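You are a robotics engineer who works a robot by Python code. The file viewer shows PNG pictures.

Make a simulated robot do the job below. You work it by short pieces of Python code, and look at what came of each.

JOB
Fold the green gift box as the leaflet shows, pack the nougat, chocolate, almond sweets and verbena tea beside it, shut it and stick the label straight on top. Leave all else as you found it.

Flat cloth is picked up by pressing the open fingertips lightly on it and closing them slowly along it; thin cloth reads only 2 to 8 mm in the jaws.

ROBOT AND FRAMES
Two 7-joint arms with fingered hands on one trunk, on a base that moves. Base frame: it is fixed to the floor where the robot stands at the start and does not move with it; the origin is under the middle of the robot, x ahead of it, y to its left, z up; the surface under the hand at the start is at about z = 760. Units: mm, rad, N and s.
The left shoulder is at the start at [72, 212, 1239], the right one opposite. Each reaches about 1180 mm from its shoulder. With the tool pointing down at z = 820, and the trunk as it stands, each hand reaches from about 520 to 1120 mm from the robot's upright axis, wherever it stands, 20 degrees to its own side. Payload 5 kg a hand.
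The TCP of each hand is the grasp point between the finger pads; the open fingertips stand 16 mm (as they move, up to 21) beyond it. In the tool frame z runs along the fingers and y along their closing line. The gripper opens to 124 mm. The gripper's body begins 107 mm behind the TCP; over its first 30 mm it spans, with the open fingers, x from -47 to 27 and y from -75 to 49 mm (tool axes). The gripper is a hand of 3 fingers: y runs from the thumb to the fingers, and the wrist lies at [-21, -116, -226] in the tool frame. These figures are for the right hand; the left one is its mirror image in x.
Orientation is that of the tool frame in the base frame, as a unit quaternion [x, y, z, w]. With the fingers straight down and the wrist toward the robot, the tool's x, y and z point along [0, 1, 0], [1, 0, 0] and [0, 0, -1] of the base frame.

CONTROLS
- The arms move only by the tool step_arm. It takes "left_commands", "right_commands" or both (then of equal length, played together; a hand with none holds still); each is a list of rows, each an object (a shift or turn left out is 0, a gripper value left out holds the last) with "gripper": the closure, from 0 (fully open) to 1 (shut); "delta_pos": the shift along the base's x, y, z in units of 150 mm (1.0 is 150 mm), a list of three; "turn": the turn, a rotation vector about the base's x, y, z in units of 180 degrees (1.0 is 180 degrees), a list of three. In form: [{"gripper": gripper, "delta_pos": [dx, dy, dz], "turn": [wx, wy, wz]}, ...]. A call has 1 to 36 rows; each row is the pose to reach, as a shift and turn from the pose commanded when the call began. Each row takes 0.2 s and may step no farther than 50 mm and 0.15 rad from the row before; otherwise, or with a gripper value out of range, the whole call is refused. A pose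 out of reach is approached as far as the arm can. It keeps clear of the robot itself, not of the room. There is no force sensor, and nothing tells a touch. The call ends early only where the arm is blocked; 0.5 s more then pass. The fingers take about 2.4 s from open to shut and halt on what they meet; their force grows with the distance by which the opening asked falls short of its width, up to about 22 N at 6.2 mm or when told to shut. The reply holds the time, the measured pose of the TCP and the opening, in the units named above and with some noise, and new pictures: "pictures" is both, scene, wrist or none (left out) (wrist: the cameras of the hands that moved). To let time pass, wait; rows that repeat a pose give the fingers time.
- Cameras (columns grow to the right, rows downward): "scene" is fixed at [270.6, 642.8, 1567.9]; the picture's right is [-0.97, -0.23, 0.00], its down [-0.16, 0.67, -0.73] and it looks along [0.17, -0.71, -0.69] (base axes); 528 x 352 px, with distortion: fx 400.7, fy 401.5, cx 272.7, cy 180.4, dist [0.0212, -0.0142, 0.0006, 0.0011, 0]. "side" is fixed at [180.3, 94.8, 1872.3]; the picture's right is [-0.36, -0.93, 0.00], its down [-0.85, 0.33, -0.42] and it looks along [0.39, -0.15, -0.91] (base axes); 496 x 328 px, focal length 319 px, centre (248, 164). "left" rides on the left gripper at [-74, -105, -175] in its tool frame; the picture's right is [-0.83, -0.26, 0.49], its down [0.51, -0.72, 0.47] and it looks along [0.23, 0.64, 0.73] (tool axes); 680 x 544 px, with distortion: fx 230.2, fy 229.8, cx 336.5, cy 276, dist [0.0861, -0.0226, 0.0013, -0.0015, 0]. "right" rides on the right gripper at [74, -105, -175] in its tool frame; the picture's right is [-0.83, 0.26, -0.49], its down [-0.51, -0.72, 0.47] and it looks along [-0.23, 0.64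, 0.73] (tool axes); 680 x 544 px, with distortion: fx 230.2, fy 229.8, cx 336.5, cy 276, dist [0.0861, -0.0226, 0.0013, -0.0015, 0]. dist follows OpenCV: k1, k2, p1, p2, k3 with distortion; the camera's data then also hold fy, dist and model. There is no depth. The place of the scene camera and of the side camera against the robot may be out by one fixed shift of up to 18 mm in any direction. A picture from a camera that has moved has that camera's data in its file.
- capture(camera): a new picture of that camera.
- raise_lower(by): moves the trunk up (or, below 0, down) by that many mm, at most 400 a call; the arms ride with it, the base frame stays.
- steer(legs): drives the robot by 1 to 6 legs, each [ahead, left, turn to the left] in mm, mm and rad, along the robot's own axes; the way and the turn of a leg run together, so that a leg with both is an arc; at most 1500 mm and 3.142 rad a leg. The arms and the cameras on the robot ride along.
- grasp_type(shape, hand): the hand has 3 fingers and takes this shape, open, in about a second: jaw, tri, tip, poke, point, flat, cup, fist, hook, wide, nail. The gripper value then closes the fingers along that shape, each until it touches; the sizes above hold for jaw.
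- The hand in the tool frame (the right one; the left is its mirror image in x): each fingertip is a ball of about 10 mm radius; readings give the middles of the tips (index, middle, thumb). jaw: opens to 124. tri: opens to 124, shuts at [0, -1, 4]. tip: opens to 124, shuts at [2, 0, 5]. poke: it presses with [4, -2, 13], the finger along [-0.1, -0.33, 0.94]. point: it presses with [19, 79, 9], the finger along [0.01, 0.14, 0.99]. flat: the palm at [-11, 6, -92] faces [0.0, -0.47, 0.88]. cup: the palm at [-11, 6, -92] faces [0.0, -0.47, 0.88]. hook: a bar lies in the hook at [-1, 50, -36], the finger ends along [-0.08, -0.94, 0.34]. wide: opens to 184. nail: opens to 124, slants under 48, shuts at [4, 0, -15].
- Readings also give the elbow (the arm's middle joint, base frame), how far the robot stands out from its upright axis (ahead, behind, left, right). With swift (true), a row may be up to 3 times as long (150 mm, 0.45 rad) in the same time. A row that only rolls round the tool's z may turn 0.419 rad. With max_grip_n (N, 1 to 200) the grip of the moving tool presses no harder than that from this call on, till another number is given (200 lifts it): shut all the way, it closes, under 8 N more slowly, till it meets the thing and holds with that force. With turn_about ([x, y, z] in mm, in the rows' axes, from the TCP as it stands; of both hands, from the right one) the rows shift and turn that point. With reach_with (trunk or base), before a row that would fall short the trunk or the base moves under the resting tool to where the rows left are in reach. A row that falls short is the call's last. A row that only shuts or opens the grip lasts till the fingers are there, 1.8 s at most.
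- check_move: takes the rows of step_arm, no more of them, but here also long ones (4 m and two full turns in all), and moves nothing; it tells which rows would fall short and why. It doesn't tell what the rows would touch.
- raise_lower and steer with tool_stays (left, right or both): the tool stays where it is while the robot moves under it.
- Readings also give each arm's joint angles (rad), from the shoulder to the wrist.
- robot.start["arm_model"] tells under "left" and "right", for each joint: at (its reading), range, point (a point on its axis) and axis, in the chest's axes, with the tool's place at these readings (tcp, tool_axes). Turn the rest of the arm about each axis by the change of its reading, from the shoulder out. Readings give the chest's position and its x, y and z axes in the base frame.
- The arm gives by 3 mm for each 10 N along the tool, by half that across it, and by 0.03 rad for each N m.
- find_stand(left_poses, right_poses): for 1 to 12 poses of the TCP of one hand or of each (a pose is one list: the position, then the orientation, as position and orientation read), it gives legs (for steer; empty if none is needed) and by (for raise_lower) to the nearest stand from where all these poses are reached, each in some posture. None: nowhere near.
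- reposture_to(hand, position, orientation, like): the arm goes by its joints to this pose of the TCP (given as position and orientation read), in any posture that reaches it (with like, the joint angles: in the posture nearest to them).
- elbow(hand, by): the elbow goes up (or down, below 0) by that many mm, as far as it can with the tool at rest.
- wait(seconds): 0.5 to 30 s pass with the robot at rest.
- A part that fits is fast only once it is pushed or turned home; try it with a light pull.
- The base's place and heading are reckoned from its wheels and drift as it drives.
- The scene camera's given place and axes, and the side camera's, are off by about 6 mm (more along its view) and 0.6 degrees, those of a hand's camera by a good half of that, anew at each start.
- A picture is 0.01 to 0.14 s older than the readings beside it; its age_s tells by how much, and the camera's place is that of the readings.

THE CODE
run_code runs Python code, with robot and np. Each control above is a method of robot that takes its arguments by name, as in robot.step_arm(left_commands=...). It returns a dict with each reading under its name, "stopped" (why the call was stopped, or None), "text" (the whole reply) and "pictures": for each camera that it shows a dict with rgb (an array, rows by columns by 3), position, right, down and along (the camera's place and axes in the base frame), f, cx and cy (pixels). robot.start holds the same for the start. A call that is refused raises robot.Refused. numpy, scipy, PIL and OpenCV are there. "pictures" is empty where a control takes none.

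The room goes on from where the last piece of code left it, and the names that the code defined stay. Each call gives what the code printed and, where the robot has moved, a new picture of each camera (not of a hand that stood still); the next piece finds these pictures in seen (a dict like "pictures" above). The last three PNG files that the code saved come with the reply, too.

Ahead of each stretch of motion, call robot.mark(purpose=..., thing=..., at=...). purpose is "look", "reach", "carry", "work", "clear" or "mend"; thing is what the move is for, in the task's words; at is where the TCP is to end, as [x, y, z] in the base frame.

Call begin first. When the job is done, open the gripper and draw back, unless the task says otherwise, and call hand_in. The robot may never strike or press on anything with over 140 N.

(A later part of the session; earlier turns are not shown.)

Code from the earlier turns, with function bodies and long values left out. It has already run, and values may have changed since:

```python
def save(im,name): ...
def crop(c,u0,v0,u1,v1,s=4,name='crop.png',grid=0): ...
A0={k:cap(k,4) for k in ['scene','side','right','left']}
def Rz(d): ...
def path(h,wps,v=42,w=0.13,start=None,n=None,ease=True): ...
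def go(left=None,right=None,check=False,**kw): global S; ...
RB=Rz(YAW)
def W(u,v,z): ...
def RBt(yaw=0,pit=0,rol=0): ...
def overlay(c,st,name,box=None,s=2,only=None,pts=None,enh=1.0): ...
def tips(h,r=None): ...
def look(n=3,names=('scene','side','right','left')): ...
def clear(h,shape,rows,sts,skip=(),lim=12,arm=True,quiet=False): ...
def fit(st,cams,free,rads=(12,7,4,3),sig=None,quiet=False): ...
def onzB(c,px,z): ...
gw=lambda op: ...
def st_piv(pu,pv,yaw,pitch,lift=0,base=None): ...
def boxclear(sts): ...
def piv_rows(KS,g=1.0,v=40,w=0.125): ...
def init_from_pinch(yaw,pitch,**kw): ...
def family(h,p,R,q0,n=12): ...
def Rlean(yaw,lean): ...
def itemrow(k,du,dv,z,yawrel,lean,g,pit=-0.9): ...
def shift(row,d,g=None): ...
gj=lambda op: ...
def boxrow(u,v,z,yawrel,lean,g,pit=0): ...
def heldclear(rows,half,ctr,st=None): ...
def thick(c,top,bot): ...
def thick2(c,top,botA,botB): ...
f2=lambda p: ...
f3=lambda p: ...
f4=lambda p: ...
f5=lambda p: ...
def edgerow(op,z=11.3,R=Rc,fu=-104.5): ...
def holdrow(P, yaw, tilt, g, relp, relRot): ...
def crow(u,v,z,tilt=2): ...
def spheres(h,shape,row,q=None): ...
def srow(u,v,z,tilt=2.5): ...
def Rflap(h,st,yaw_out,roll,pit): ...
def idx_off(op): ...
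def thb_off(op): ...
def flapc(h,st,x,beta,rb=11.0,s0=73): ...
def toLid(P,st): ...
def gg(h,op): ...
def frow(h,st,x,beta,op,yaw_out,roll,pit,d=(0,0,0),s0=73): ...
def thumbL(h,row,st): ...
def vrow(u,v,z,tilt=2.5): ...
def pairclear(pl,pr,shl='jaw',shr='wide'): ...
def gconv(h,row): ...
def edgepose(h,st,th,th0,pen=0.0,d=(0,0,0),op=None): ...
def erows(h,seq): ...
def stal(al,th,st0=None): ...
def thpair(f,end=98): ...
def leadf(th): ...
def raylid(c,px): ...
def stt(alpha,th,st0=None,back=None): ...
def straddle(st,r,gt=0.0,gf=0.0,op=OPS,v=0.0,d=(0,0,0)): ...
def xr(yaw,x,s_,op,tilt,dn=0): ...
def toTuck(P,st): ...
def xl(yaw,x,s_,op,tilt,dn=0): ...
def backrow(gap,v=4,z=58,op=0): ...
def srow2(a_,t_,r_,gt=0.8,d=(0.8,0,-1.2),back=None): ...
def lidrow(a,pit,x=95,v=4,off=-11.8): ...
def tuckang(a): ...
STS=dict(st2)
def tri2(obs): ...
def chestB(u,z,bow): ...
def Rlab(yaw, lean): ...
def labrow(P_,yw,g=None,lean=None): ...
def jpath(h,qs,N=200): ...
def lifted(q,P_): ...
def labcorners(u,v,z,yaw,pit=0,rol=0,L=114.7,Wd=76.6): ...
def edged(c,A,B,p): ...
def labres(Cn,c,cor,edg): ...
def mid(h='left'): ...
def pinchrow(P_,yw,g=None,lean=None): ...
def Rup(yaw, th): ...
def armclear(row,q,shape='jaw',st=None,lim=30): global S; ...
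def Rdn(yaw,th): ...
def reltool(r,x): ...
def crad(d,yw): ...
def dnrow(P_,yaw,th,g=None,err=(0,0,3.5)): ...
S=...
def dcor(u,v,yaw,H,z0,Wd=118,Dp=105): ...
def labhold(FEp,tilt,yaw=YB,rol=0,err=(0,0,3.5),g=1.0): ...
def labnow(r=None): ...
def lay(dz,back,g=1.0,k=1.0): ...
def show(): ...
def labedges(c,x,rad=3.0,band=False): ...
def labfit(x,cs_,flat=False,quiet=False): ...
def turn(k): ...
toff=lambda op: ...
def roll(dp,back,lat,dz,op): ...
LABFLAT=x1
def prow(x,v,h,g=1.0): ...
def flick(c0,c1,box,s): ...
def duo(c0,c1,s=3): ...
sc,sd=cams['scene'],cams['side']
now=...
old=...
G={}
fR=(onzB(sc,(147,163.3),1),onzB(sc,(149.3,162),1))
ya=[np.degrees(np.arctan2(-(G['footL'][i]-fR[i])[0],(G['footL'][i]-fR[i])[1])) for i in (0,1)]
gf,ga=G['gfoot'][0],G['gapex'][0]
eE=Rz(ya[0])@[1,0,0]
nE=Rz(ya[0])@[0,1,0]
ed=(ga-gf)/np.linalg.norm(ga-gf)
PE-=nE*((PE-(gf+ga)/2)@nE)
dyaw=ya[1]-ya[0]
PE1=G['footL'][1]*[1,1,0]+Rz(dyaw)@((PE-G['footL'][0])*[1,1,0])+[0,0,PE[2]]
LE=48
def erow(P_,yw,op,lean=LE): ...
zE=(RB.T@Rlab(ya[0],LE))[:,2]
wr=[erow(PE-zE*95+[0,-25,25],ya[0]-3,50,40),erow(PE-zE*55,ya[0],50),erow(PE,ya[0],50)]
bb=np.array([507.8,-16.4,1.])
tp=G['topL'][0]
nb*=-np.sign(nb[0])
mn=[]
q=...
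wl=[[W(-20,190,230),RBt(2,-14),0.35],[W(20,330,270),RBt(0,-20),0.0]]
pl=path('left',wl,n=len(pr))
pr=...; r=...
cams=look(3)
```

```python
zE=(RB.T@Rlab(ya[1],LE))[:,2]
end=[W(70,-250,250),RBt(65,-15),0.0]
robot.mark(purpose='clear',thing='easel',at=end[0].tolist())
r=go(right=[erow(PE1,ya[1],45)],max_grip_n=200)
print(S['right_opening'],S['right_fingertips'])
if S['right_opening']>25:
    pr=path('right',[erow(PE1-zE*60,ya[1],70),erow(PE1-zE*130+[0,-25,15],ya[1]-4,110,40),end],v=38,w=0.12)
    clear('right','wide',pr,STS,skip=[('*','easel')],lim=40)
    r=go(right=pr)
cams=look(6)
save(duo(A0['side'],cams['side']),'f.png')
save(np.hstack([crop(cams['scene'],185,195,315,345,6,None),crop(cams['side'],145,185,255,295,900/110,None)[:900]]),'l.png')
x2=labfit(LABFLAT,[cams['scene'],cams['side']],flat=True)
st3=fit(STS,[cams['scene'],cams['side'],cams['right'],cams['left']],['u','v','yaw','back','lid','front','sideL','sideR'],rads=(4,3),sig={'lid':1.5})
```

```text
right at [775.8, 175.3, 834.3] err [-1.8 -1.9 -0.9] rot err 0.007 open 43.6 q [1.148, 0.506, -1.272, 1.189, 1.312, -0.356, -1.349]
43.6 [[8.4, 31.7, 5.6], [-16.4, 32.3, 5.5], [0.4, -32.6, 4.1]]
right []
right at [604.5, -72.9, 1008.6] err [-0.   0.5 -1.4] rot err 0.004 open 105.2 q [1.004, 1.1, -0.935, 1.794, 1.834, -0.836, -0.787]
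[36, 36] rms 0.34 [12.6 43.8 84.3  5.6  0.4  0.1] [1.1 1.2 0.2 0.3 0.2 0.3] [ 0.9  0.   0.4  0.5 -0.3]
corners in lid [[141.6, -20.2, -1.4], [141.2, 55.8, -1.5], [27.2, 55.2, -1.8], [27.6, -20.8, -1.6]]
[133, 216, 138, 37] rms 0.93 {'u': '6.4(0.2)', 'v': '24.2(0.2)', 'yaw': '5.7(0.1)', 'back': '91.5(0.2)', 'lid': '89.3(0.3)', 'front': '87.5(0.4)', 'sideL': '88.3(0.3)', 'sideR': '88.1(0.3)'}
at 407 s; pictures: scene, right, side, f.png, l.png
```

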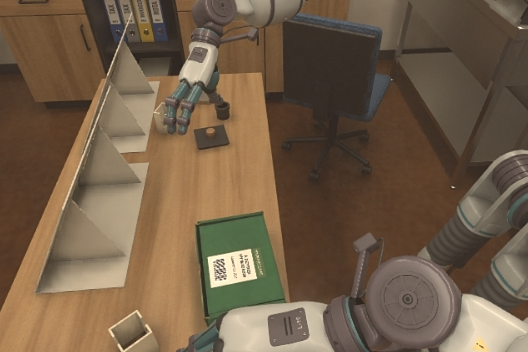

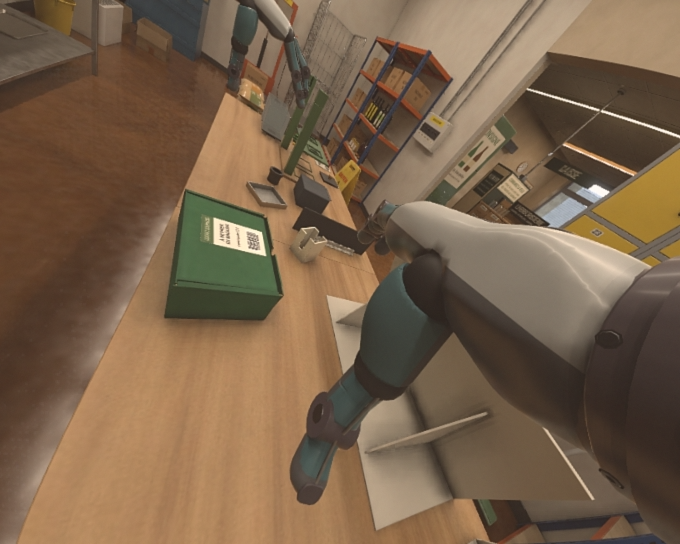

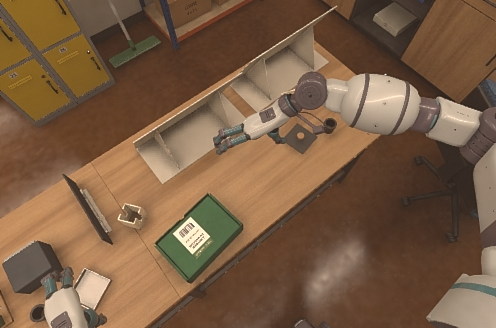

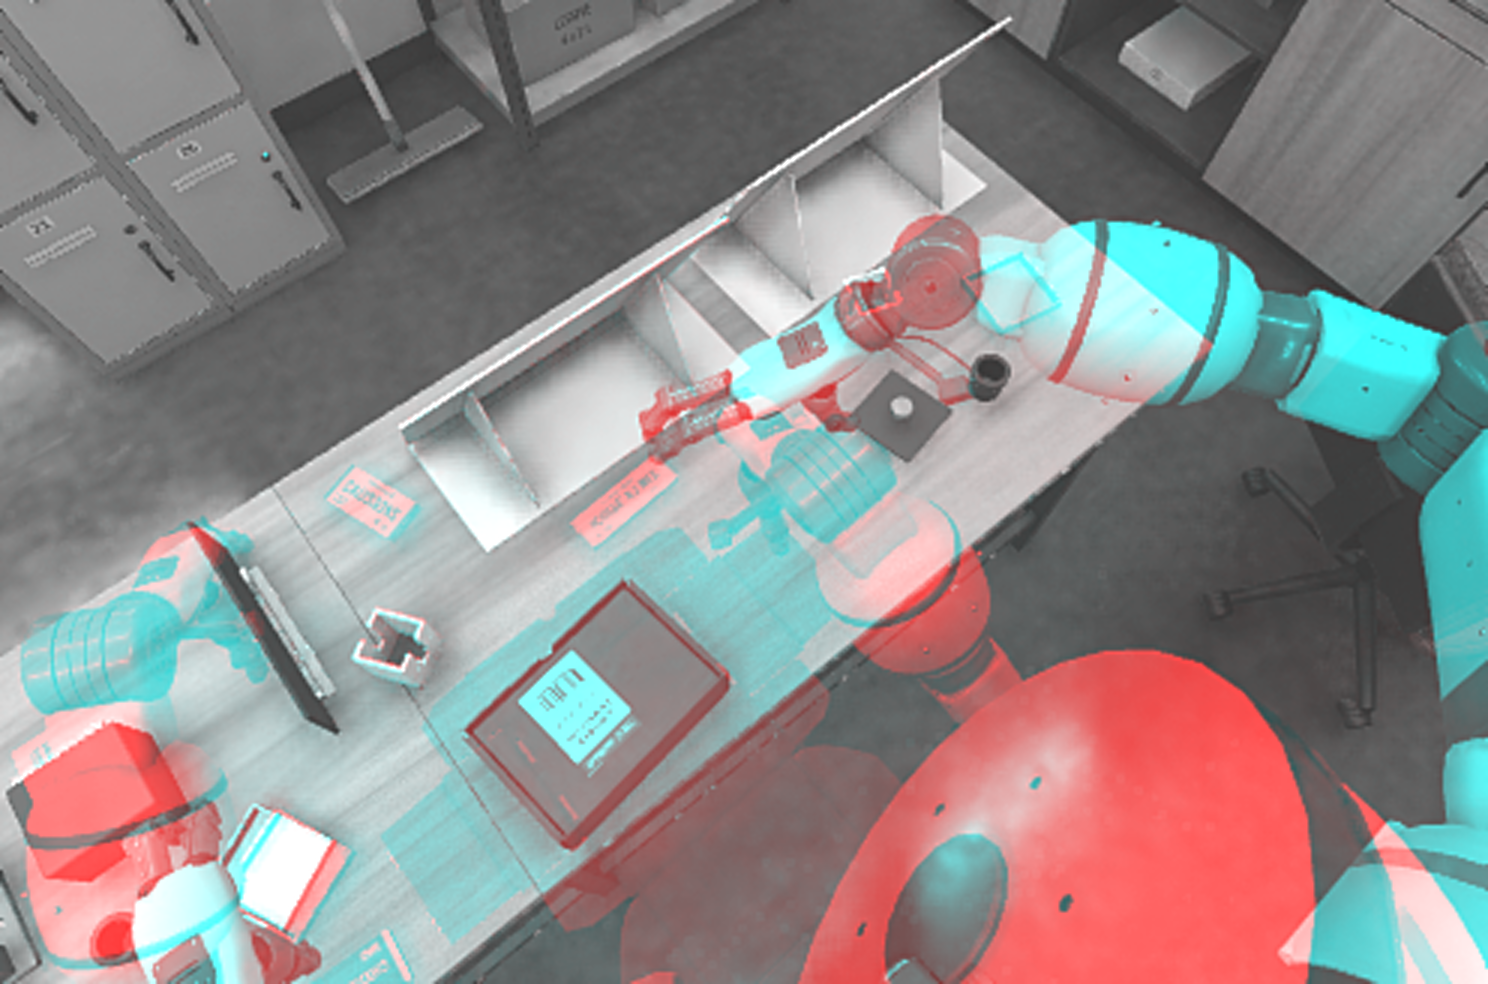

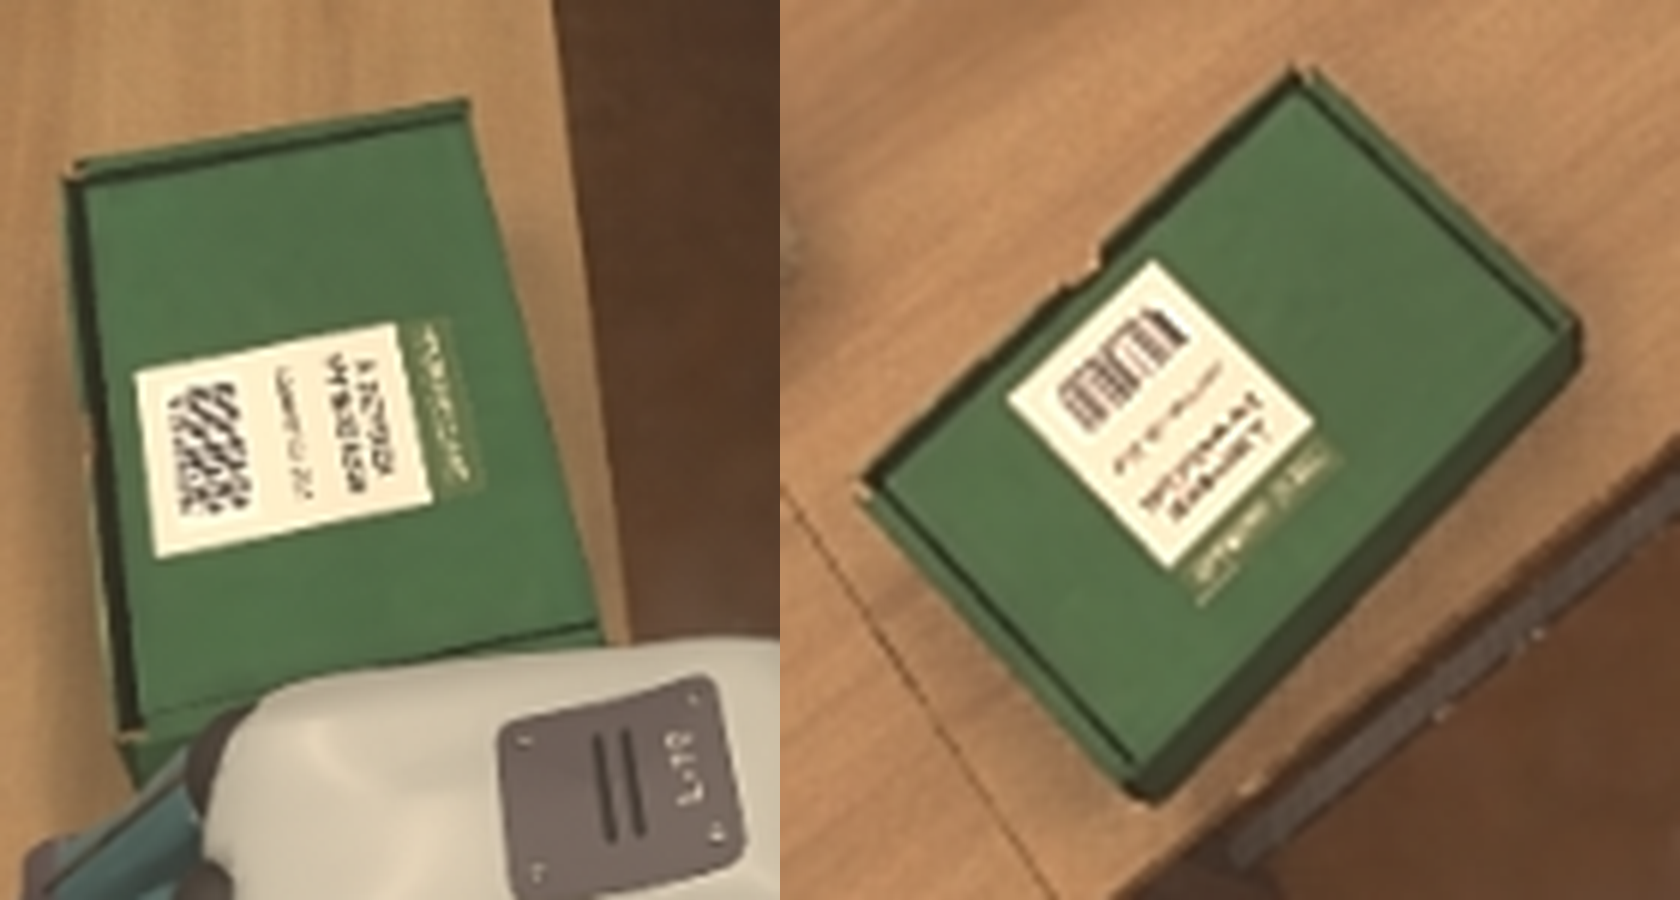

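```python
sts=dict(STS)
ims=[]
for fa in (90,87,84):
    ims.append(overlay(cams['right'],dict(STS,front=fa),None,box=(235,215,300,330),s=7,only=['front','sideR']))
ims.append(crop(cams['right'],235,215,300,330,7,None))
save(np.hstack(ims),'r.png')
ims=[overlay(cams['scene'],dict(STS,front=fa),None,box=(188,215,228,335),s=8,only=['front','sideL','sideR']) for fa in (90,87,84)]+[crop(cams['scene'],188,215,228,335,8,None)]
save(np.hstack(ims),'f.png')
print(S['left_opening'],S['right_opening'])
```

```text
116.2 105.2
at 407 s; pictures: r.png, f.png
```

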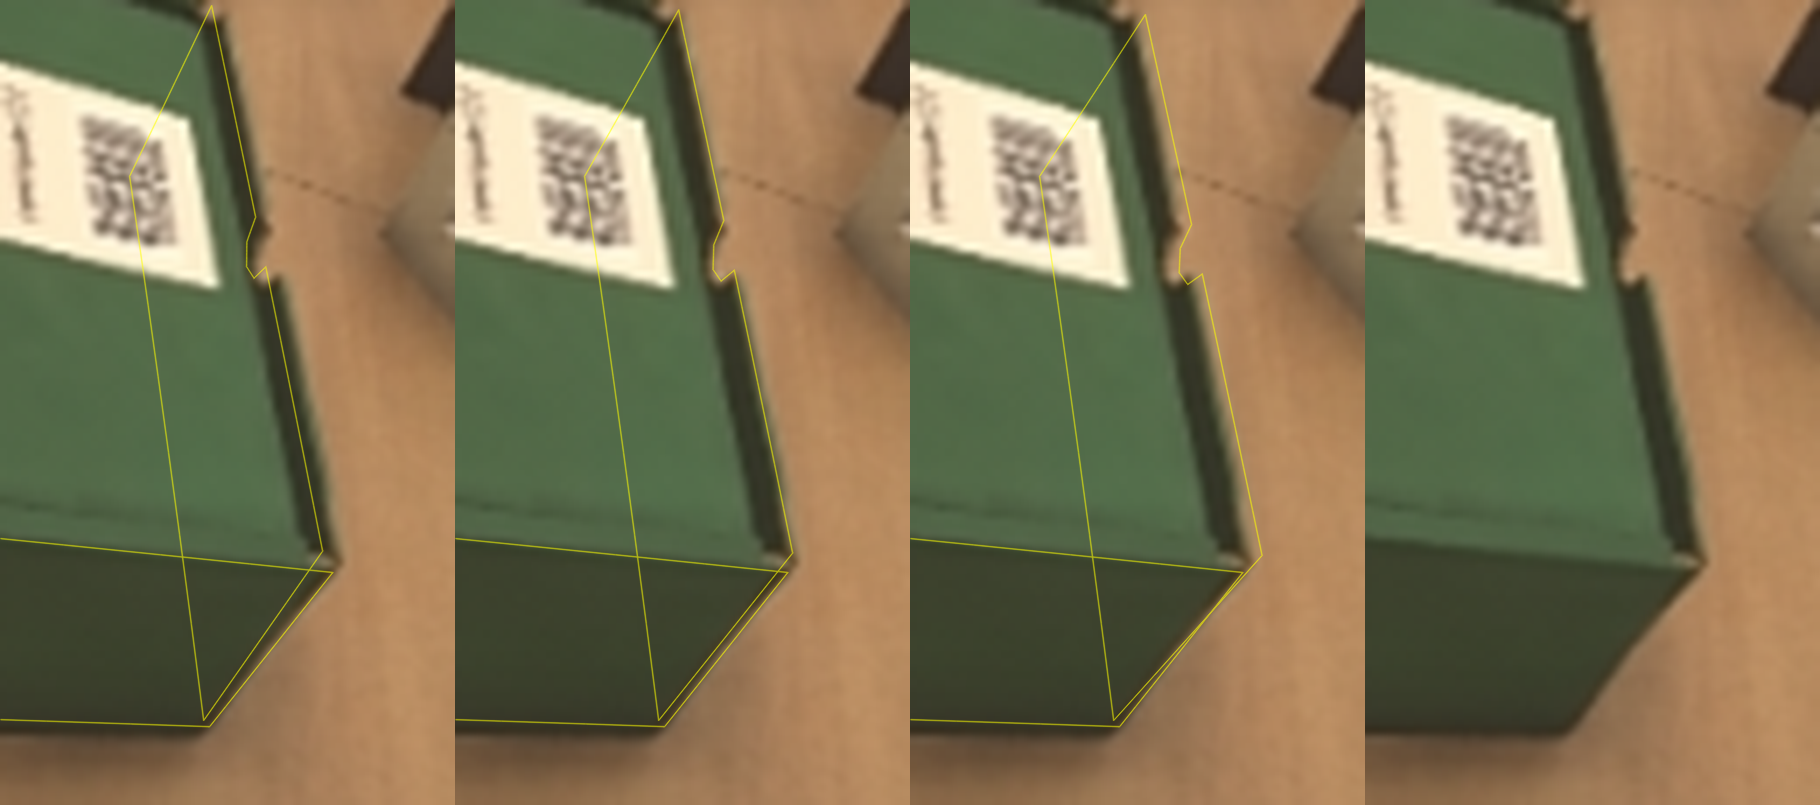

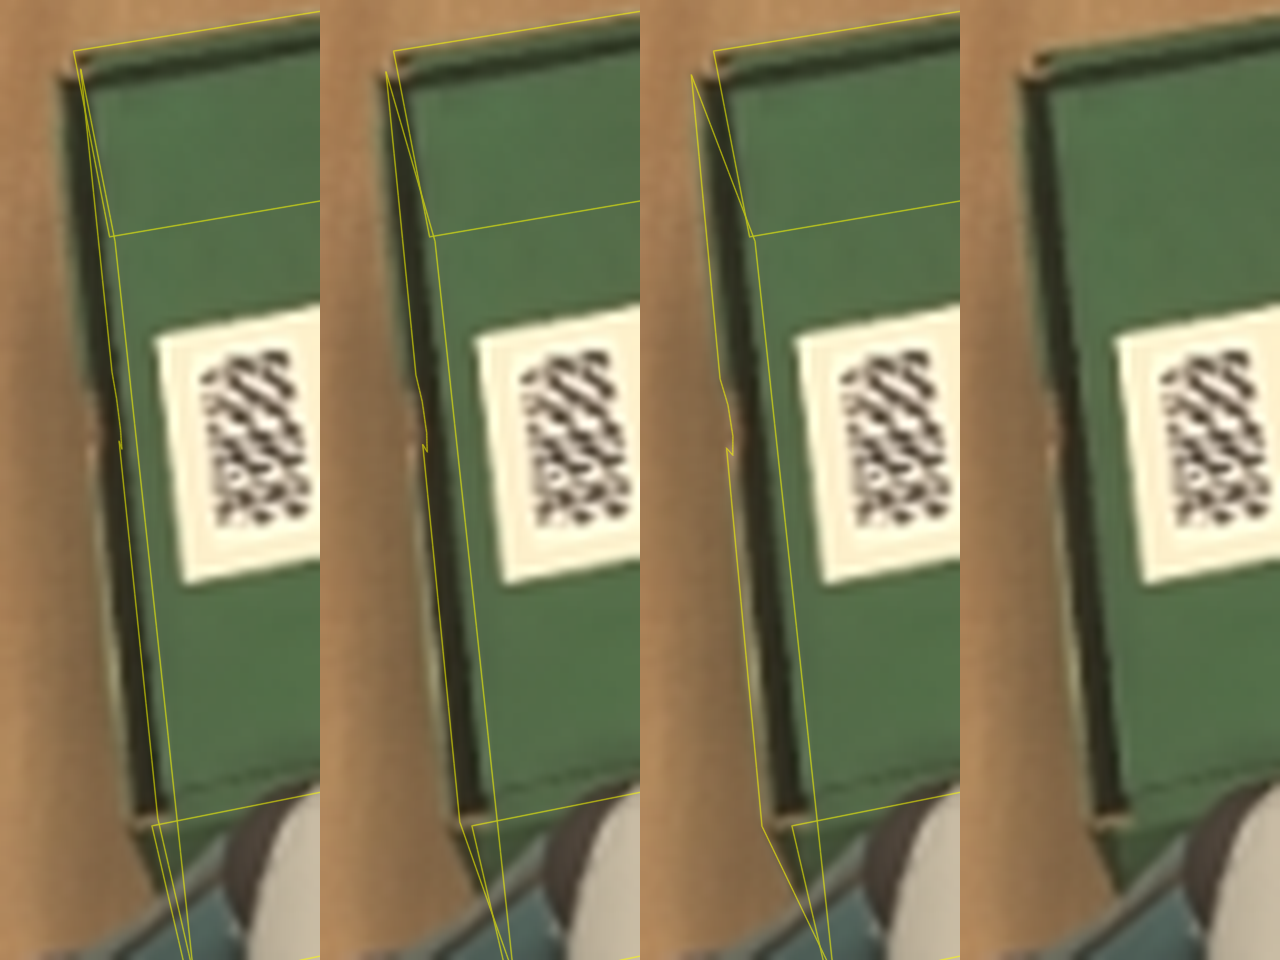

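Request:
hand_in()

```text
Handed in.
```

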